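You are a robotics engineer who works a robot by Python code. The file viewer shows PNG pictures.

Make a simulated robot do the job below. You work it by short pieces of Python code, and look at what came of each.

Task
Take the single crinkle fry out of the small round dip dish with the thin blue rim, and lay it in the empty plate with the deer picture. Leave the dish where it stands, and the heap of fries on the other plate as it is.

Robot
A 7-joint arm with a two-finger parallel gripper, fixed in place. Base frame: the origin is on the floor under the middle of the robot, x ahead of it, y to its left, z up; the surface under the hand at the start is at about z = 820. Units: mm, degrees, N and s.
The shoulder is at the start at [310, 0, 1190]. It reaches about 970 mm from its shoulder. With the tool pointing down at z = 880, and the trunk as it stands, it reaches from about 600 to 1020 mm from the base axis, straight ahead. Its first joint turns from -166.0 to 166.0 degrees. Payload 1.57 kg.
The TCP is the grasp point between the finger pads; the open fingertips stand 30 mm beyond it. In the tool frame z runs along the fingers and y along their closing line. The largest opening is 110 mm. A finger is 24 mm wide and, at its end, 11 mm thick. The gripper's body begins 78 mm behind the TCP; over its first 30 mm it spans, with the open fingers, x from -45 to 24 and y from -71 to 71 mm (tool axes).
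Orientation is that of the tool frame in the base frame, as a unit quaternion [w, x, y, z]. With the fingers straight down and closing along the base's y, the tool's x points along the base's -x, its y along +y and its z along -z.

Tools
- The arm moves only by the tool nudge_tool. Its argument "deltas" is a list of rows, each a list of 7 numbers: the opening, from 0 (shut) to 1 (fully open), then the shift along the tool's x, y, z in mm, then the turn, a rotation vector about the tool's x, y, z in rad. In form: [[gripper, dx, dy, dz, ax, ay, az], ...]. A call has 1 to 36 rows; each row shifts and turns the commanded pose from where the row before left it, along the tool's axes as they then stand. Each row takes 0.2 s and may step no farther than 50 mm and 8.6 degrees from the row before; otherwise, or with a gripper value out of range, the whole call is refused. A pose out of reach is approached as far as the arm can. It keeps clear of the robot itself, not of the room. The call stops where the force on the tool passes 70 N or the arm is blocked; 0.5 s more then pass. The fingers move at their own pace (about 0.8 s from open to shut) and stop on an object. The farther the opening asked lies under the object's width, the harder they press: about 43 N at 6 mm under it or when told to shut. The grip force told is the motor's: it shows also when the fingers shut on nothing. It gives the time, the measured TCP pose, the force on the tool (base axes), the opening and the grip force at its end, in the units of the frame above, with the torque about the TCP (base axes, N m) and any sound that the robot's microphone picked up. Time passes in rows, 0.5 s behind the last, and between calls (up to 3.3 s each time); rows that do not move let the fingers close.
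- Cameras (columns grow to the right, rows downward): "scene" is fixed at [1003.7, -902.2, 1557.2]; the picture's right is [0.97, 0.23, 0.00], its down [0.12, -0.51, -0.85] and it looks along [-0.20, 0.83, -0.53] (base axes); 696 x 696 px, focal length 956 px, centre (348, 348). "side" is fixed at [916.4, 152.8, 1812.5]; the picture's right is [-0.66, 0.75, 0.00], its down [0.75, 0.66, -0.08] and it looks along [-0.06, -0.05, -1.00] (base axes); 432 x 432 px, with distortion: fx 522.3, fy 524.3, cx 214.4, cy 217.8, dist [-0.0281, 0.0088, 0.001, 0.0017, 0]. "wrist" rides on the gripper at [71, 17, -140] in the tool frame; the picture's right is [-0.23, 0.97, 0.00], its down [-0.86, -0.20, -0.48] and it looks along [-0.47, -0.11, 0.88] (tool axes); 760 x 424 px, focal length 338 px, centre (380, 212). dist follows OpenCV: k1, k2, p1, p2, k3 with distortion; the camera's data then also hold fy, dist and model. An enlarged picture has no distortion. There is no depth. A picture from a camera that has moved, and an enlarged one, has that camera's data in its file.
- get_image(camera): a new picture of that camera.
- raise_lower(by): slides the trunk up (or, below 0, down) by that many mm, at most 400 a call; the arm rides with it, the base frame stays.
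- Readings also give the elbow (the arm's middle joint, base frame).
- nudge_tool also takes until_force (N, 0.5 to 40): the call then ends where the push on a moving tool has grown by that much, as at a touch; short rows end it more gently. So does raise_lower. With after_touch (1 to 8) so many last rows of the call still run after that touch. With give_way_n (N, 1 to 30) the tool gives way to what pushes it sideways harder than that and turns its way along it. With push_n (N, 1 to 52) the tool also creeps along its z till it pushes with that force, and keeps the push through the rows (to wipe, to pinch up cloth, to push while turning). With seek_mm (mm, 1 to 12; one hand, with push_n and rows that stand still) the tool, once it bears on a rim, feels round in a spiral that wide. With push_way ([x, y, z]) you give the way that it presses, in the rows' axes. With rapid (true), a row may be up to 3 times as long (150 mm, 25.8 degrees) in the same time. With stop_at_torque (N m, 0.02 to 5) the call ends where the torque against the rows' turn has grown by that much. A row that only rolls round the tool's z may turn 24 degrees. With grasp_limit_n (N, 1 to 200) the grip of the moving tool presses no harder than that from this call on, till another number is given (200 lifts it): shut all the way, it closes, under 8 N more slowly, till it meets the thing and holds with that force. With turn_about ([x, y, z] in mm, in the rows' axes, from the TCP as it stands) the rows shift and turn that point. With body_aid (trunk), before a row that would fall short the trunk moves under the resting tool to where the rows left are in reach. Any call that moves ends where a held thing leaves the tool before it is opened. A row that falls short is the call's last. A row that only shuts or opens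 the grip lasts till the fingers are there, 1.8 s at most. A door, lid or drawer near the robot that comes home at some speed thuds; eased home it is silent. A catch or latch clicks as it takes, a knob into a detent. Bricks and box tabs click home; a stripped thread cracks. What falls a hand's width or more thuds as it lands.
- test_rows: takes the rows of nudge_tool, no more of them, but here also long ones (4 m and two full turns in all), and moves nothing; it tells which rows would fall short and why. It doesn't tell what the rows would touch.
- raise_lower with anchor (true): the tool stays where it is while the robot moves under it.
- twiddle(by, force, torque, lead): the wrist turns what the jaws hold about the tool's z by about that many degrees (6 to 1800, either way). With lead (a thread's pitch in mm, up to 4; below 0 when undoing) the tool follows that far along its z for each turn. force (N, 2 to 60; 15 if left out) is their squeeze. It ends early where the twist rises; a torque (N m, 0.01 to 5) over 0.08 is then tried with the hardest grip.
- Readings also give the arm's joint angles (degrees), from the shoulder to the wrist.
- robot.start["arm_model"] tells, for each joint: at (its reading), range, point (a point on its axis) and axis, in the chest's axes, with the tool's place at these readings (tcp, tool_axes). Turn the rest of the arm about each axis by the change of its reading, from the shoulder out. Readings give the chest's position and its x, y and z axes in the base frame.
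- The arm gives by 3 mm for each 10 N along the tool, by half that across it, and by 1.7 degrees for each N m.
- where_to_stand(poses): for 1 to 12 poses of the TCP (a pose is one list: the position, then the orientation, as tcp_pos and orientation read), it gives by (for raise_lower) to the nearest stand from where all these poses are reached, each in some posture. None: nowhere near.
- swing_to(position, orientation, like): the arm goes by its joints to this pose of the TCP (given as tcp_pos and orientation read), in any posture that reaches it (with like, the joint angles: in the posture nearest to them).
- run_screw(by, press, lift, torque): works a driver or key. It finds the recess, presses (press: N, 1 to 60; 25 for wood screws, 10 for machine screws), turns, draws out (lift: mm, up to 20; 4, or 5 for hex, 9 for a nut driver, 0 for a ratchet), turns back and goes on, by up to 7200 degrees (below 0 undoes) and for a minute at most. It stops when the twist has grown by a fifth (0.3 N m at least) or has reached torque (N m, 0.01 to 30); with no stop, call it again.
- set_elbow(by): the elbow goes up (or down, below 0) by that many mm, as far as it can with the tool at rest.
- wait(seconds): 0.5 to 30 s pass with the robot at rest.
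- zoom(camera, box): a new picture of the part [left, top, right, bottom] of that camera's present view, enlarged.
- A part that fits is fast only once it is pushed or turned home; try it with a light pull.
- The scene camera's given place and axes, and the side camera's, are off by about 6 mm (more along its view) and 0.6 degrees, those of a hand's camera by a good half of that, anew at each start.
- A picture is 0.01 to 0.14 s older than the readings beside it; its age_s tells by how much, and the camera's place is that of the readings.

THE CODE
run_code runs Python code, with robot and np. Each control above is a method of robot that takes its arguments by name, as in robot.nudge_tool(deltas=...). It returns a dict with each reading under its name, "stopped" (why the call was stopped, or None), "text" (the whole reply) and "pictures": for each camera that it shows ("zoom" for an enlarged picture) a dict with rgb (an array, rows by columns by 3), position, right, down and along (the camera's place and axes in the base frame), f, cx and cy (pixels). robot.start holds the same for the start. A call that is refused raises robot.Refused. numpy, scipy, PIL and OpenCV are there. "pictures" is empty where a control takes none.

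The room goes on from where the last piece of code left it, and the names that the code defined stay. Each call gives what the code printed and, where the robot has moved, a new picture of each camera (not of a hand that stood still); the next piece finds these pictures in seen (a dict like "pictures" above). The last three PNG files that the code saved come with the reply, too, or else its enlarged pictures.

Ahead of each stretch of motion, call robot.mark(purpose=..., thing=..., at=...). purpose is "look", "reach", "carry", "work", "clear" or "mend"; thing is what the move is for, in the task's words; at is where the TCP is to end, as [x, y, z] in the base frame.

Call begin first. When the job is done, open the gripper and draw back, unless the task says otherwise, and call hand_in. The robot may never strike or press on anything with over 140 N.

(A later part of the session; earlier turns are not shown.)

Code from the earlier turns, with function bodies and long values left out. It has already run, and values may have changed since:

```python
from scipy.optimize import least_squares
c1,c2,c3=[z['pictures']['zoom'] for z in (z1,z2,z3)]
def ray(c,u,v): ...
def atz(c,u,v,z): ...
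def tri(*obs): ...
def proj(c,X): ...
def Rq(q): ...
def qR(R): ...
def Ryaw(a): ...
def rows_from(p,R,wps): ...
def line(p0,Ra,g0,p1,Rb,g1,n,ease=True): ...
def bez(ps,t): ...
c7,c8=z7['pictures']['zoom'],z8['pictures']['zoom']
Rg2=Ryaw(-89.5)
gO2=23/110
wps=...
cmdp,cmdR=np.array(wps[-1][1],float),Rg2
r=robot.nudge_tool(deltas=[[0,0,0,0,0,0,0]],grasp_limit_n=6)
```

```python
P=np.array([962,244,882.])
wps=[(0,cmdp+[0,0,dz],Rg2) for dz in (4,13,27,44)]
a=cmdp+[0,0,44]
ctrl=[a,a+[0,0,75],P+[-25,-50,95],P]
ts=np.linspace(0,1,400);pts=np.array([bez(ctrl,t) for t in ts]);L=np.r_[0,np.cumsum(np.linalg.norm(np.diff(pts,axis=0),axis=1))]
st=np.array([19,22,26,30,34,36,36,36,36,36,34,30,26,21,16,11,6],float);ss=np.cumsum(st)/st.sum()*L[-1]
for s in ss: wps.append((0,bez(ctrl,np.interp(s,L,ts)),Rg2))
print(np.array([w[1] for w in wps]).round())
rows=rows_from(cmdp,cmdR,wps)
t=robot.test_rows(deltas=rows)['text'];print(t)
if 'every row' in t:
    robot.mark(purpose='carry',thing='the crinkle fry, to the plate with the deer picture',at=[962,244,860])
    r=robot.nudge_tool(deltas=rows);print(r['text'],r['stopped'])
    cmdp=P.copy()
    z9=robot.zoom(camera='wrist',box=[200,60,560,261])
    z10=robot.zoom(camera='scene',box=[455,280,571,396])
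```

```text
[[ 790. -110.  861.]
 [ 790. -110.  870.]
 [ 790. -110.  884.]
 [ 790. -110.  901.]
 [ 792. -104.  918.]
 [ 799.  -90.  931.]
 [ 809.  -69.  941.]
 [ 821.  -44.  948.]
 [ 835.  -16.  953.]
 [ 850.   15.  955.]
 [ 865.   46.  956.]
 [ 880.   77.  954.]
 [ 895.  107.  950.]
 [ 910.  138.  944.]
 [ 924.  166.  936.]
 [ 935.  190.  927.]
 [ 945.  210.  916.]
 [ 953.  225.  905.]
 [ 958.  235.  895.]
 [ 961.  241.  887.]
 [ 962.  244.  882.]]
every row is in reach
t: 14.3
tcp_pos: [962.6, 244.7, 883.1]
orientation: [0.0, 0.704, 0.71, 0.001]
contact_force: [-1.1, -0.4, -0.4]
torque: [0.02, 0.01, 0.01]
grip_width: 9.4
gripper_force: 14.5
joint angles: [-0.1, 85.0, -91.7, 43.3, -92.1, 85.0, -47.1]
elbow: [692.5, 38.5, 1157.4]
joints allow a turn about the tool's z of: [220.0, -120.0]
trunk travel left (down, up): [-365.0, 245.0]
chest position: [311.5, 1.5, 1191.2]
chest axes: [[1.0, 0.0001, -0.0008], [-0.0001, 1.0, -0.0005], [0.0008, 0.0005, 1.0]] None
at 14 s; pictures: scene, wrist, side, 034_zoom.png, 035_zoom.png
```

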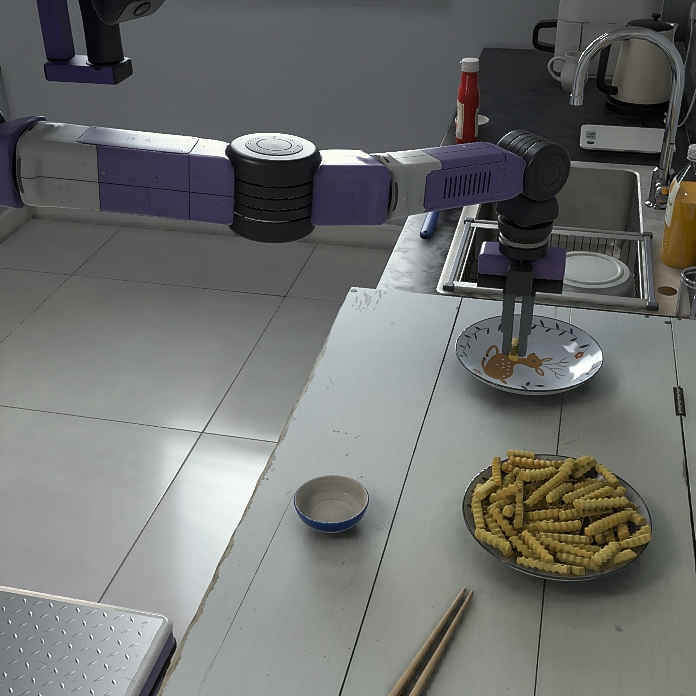

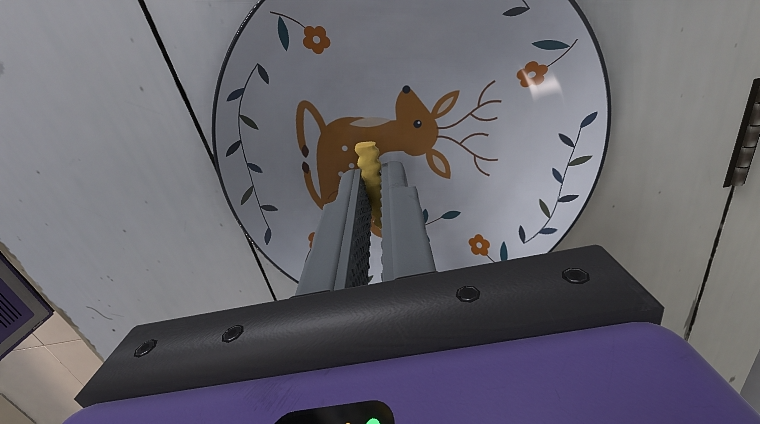

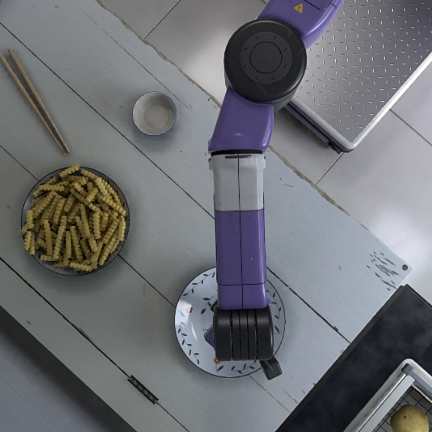

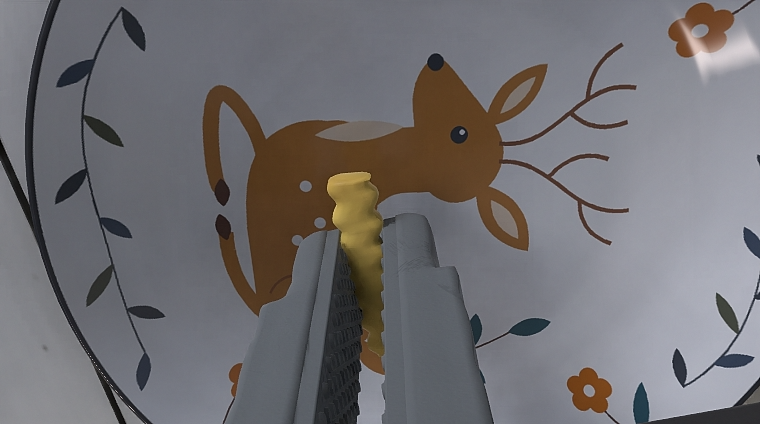

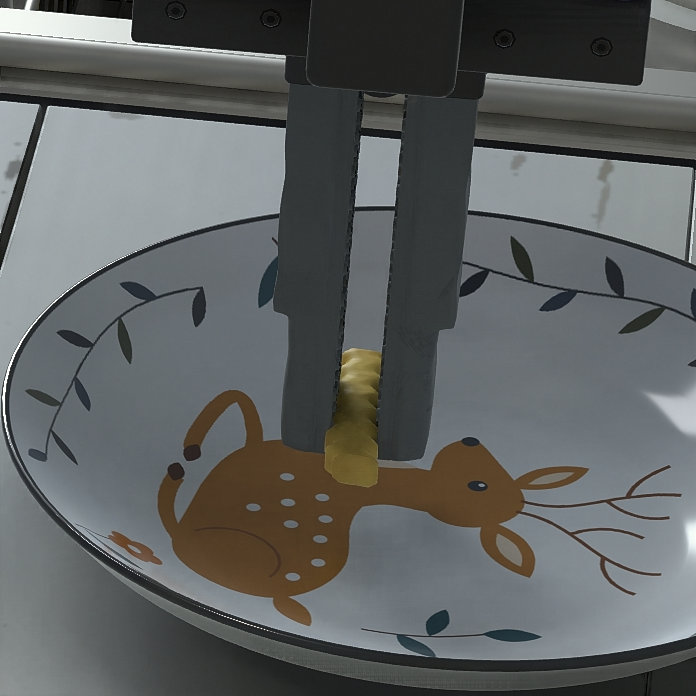

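```python
c9,c10=z9['pictures']['zoom'],z10['pictures']['zoom']
print(tri((c9,459,134),(c10,477,486)),tri((c9,435,62),(c10,470,441)),tri((c9,306,186),(c10,287,477)),'fry end',tri((c9,350,180),(c10,362,350)))
wps=[(0,[962,244,z],Rg2) for z in (877,872,868,865,863,861.5,860,858.8,857.6,856.5)]
robot.mark(purpose='carry',thing='the crinkle fry, onto the plate with the deer picture',at=[962,244,859])
r=robot.nudge_tool(deltas=rows_from(cmdp,cmdR,wps),until_force=2);print(r['text'],r['stopped'])
z9=robot.zoom(camera='wrist',box=[270,130,490,270])
z10=robot.zoom(camera='scene',box=[455,280,571,396])
```

```text
(array([991.7, 265.7, 827.6]), [1.8, 1.8]) (array([988.6, 285.6, 827.6]), [1.7, 1.7]) (array([947.3, 260.6, 827.3]), [2.2, 2.2]) fry end (array([962.3, 268.9, 859.2]), [1.1, 1.1])
t: 16.8
tcp_pos: [961.6, 243.7, 857.9]
orientation: [0.0, 0.704, 0.71, 0.001]
contact_force: [-0.1, -1.4, 1.1]
torque: [-0.05, 0.08, 0.01]
grip_width: 9.4
gripper_force: 13.9
joint angles: [-0.8, 83.1, -92.4, 41.5, -92.8, 83.1, -48.0]
elbow: [686.3, 42.9, 1144.6]
joints allow a turn about the tool's z of: [220.0, -120.0]
trunk travel left (down, up): [-365.0, 245.0]
chest position: [311.5, 1.5, 1191.3]
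chest axes: [[1.0, 0.0, -0.0008], [0.0, 1.0, -0.0005], [0.0008, 0.0005, 1.0]] None
at 17 s; pictures: scene, wrist, side, 038_zoom.png, 039_zoom.png
```

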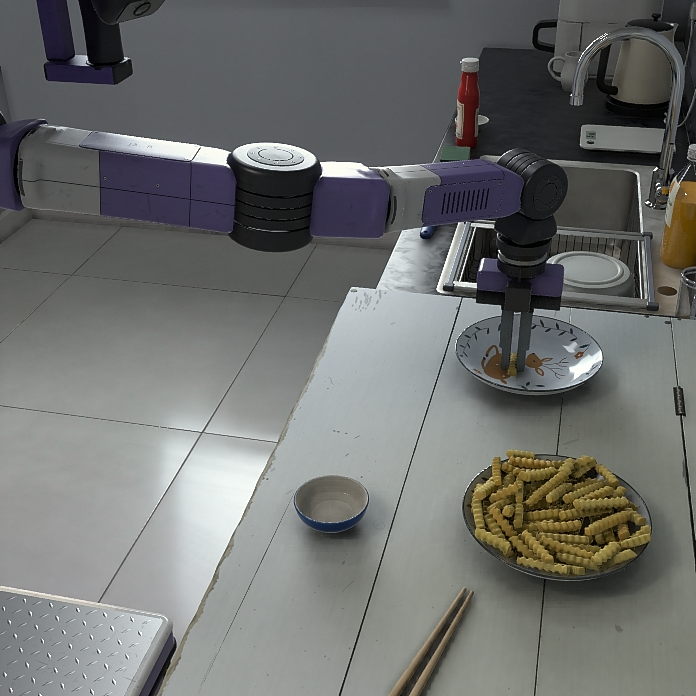

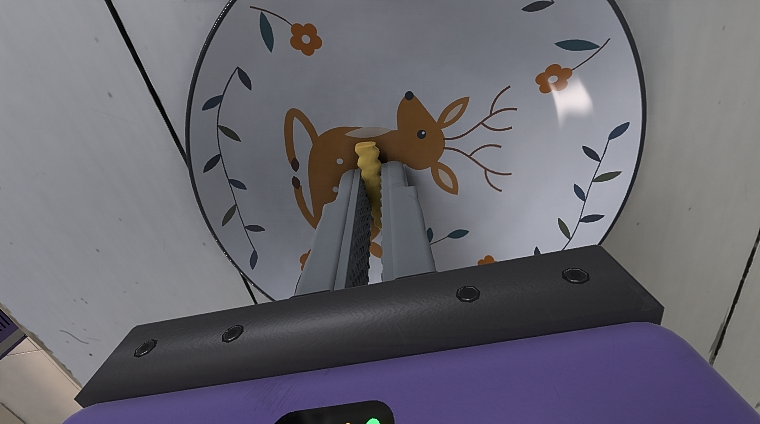

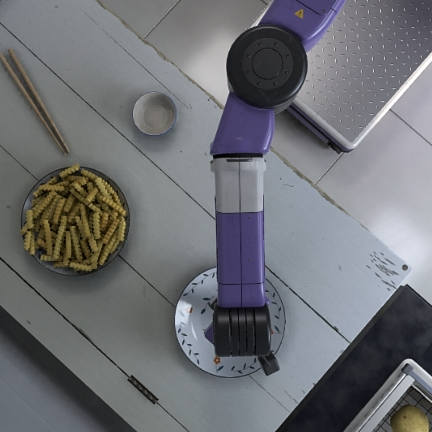

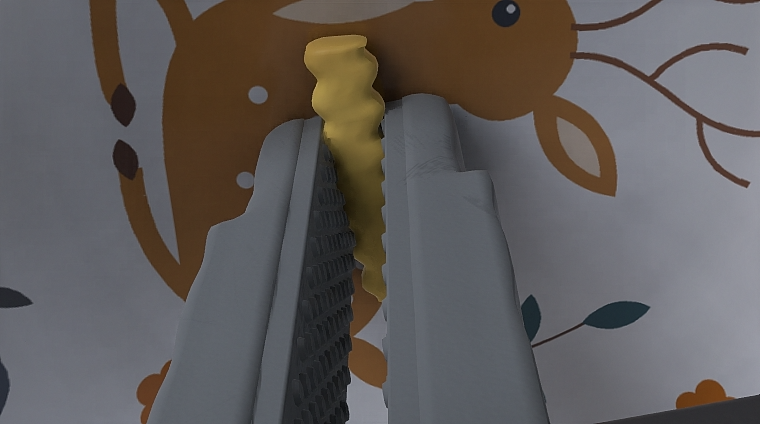

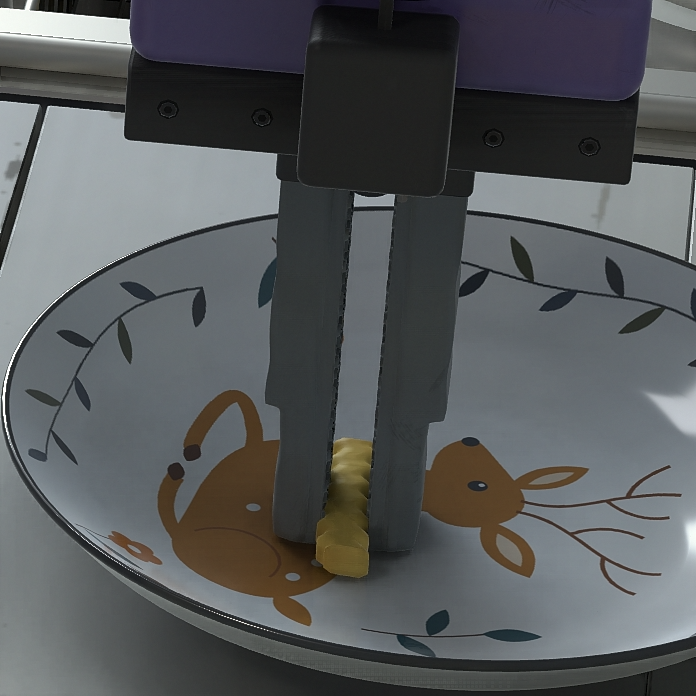

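```python
cmdp=np.array([962,244,856.5]);g=30/110
wps=[(g,cmdp,Rg2),(g,[962,244,861],Rg2),(g,[962,244,873],Rg2),(0.4,[960,243,894],Rg2),(0.55,[952,239,920],Rg2),(0.7,[936,231,946],Rg2),(0.85,[912,219,968],Rg2),(1,[884,205,985],Rg2),(1,[858,192,996],Rg2),(1,[840,183,1002],Rg2),(1,[832,179,1004],Rg2)]
rows=rows_from(cmdp,cmdR,wps)
t=robot.test_rows(deltas=rows)['text'];print(t)
if 'every row' in t:
    robot.mark(purpose='clear',thing='the crinkle fry in the plate with the deer picture',at=[832,179,1004])
    r=robot.nudge_tool(deltas=rows);print(r['text'],r['stopped'])
    za=robot.zoom(camera='scene',box=[445,270,615,440])
    zb=robot.zoom(camera='scene',box=[280,320,660,696])
```

```text
every row is in reach
t: 19.7
tcp_pos: [831.1, 177.6, 1005.6]
orientation: [0.0, 0.702, 0.712, -0.002]
contact_force: [-0.1, -0.8, -0.5]
torque: [0.01, 0.0, 0.01]
grip_width: 110.1
gripper_force: 0.1
joint angles: [24.3, 94.2, -85.6, 92.6, -85.6, 94.3, -22.0]
elbow: [672.0, -118.8, 1223.4]
joints allow a turn about the tool's z of: [190.0, -150.0]
trunk travel left (down, up): [-365.0, 245.0]
chest position: [311.4, 1.1, 1191.4]
chest axes: [[1.0, -0.0001, -0.0008], [0.0001, 1.0, -0.0002], [0.0008, 0.0002, 1.0]] None
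at 20 s; pictures: scene, wrist, side, 043_zoom.png, 044_zoom.png
```

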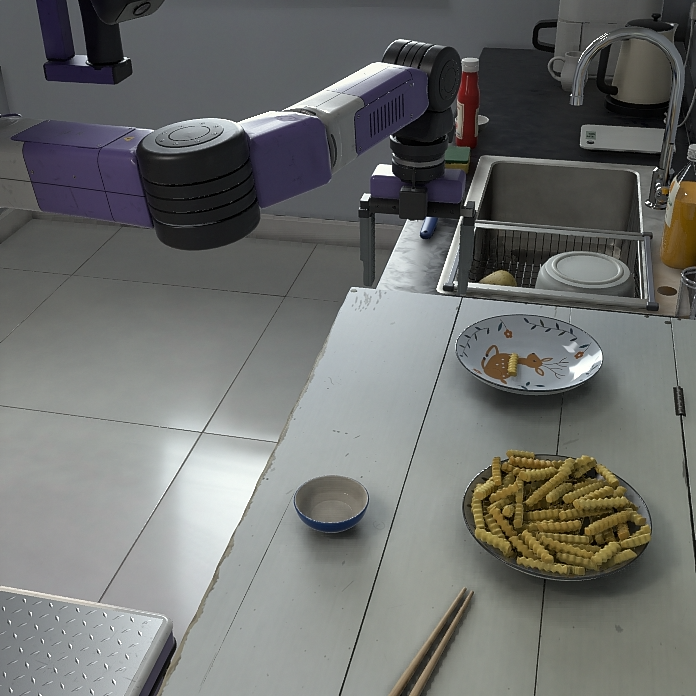

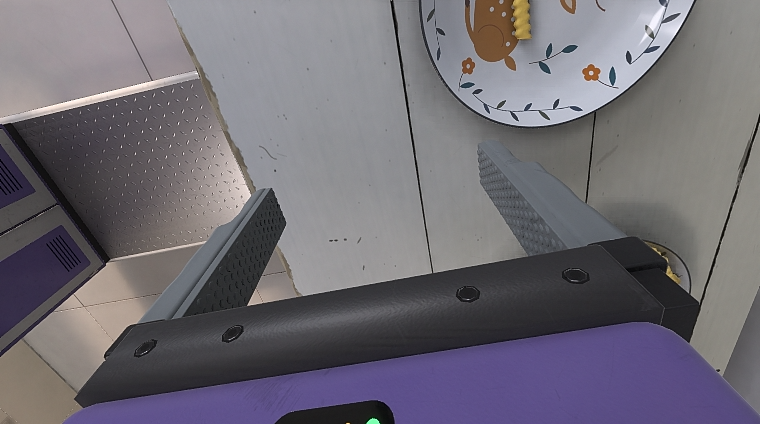

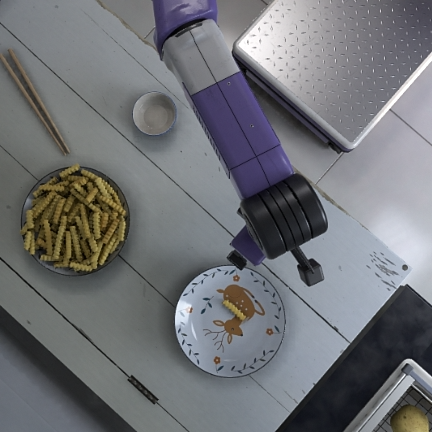

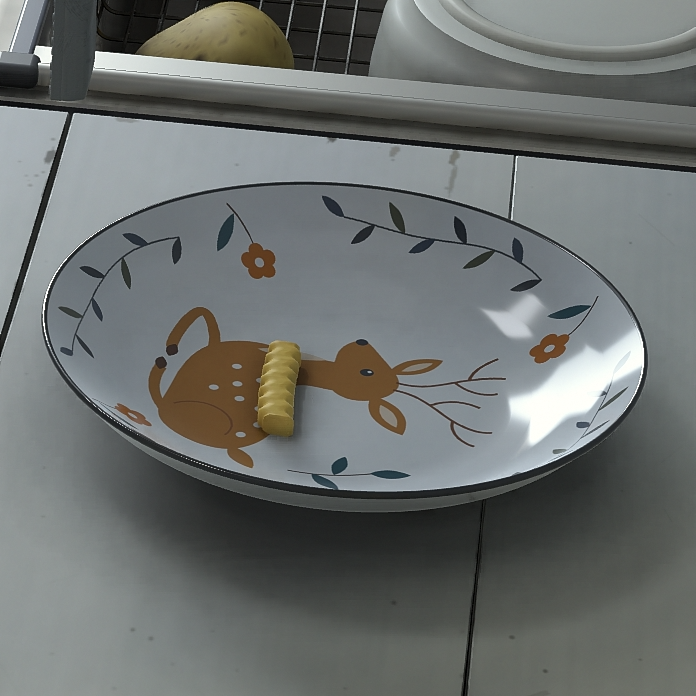

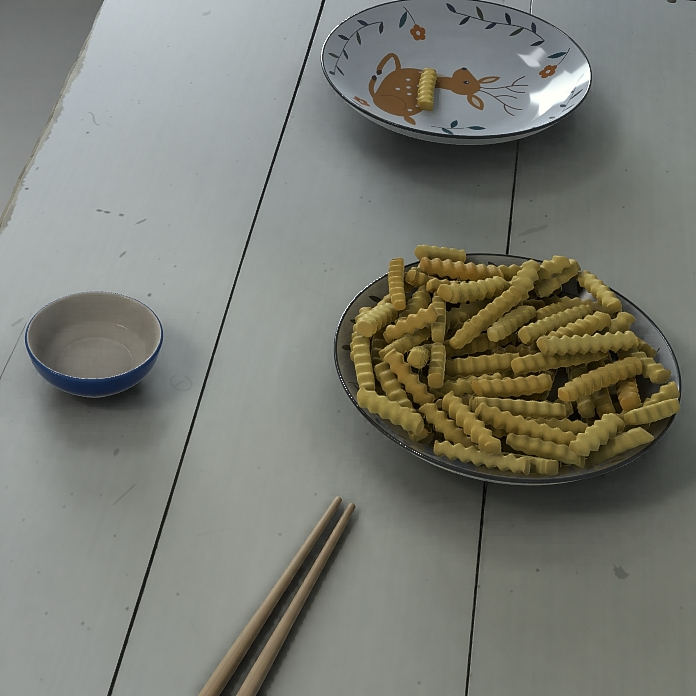

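Request:
hand_in()

```text
Handed in.
```

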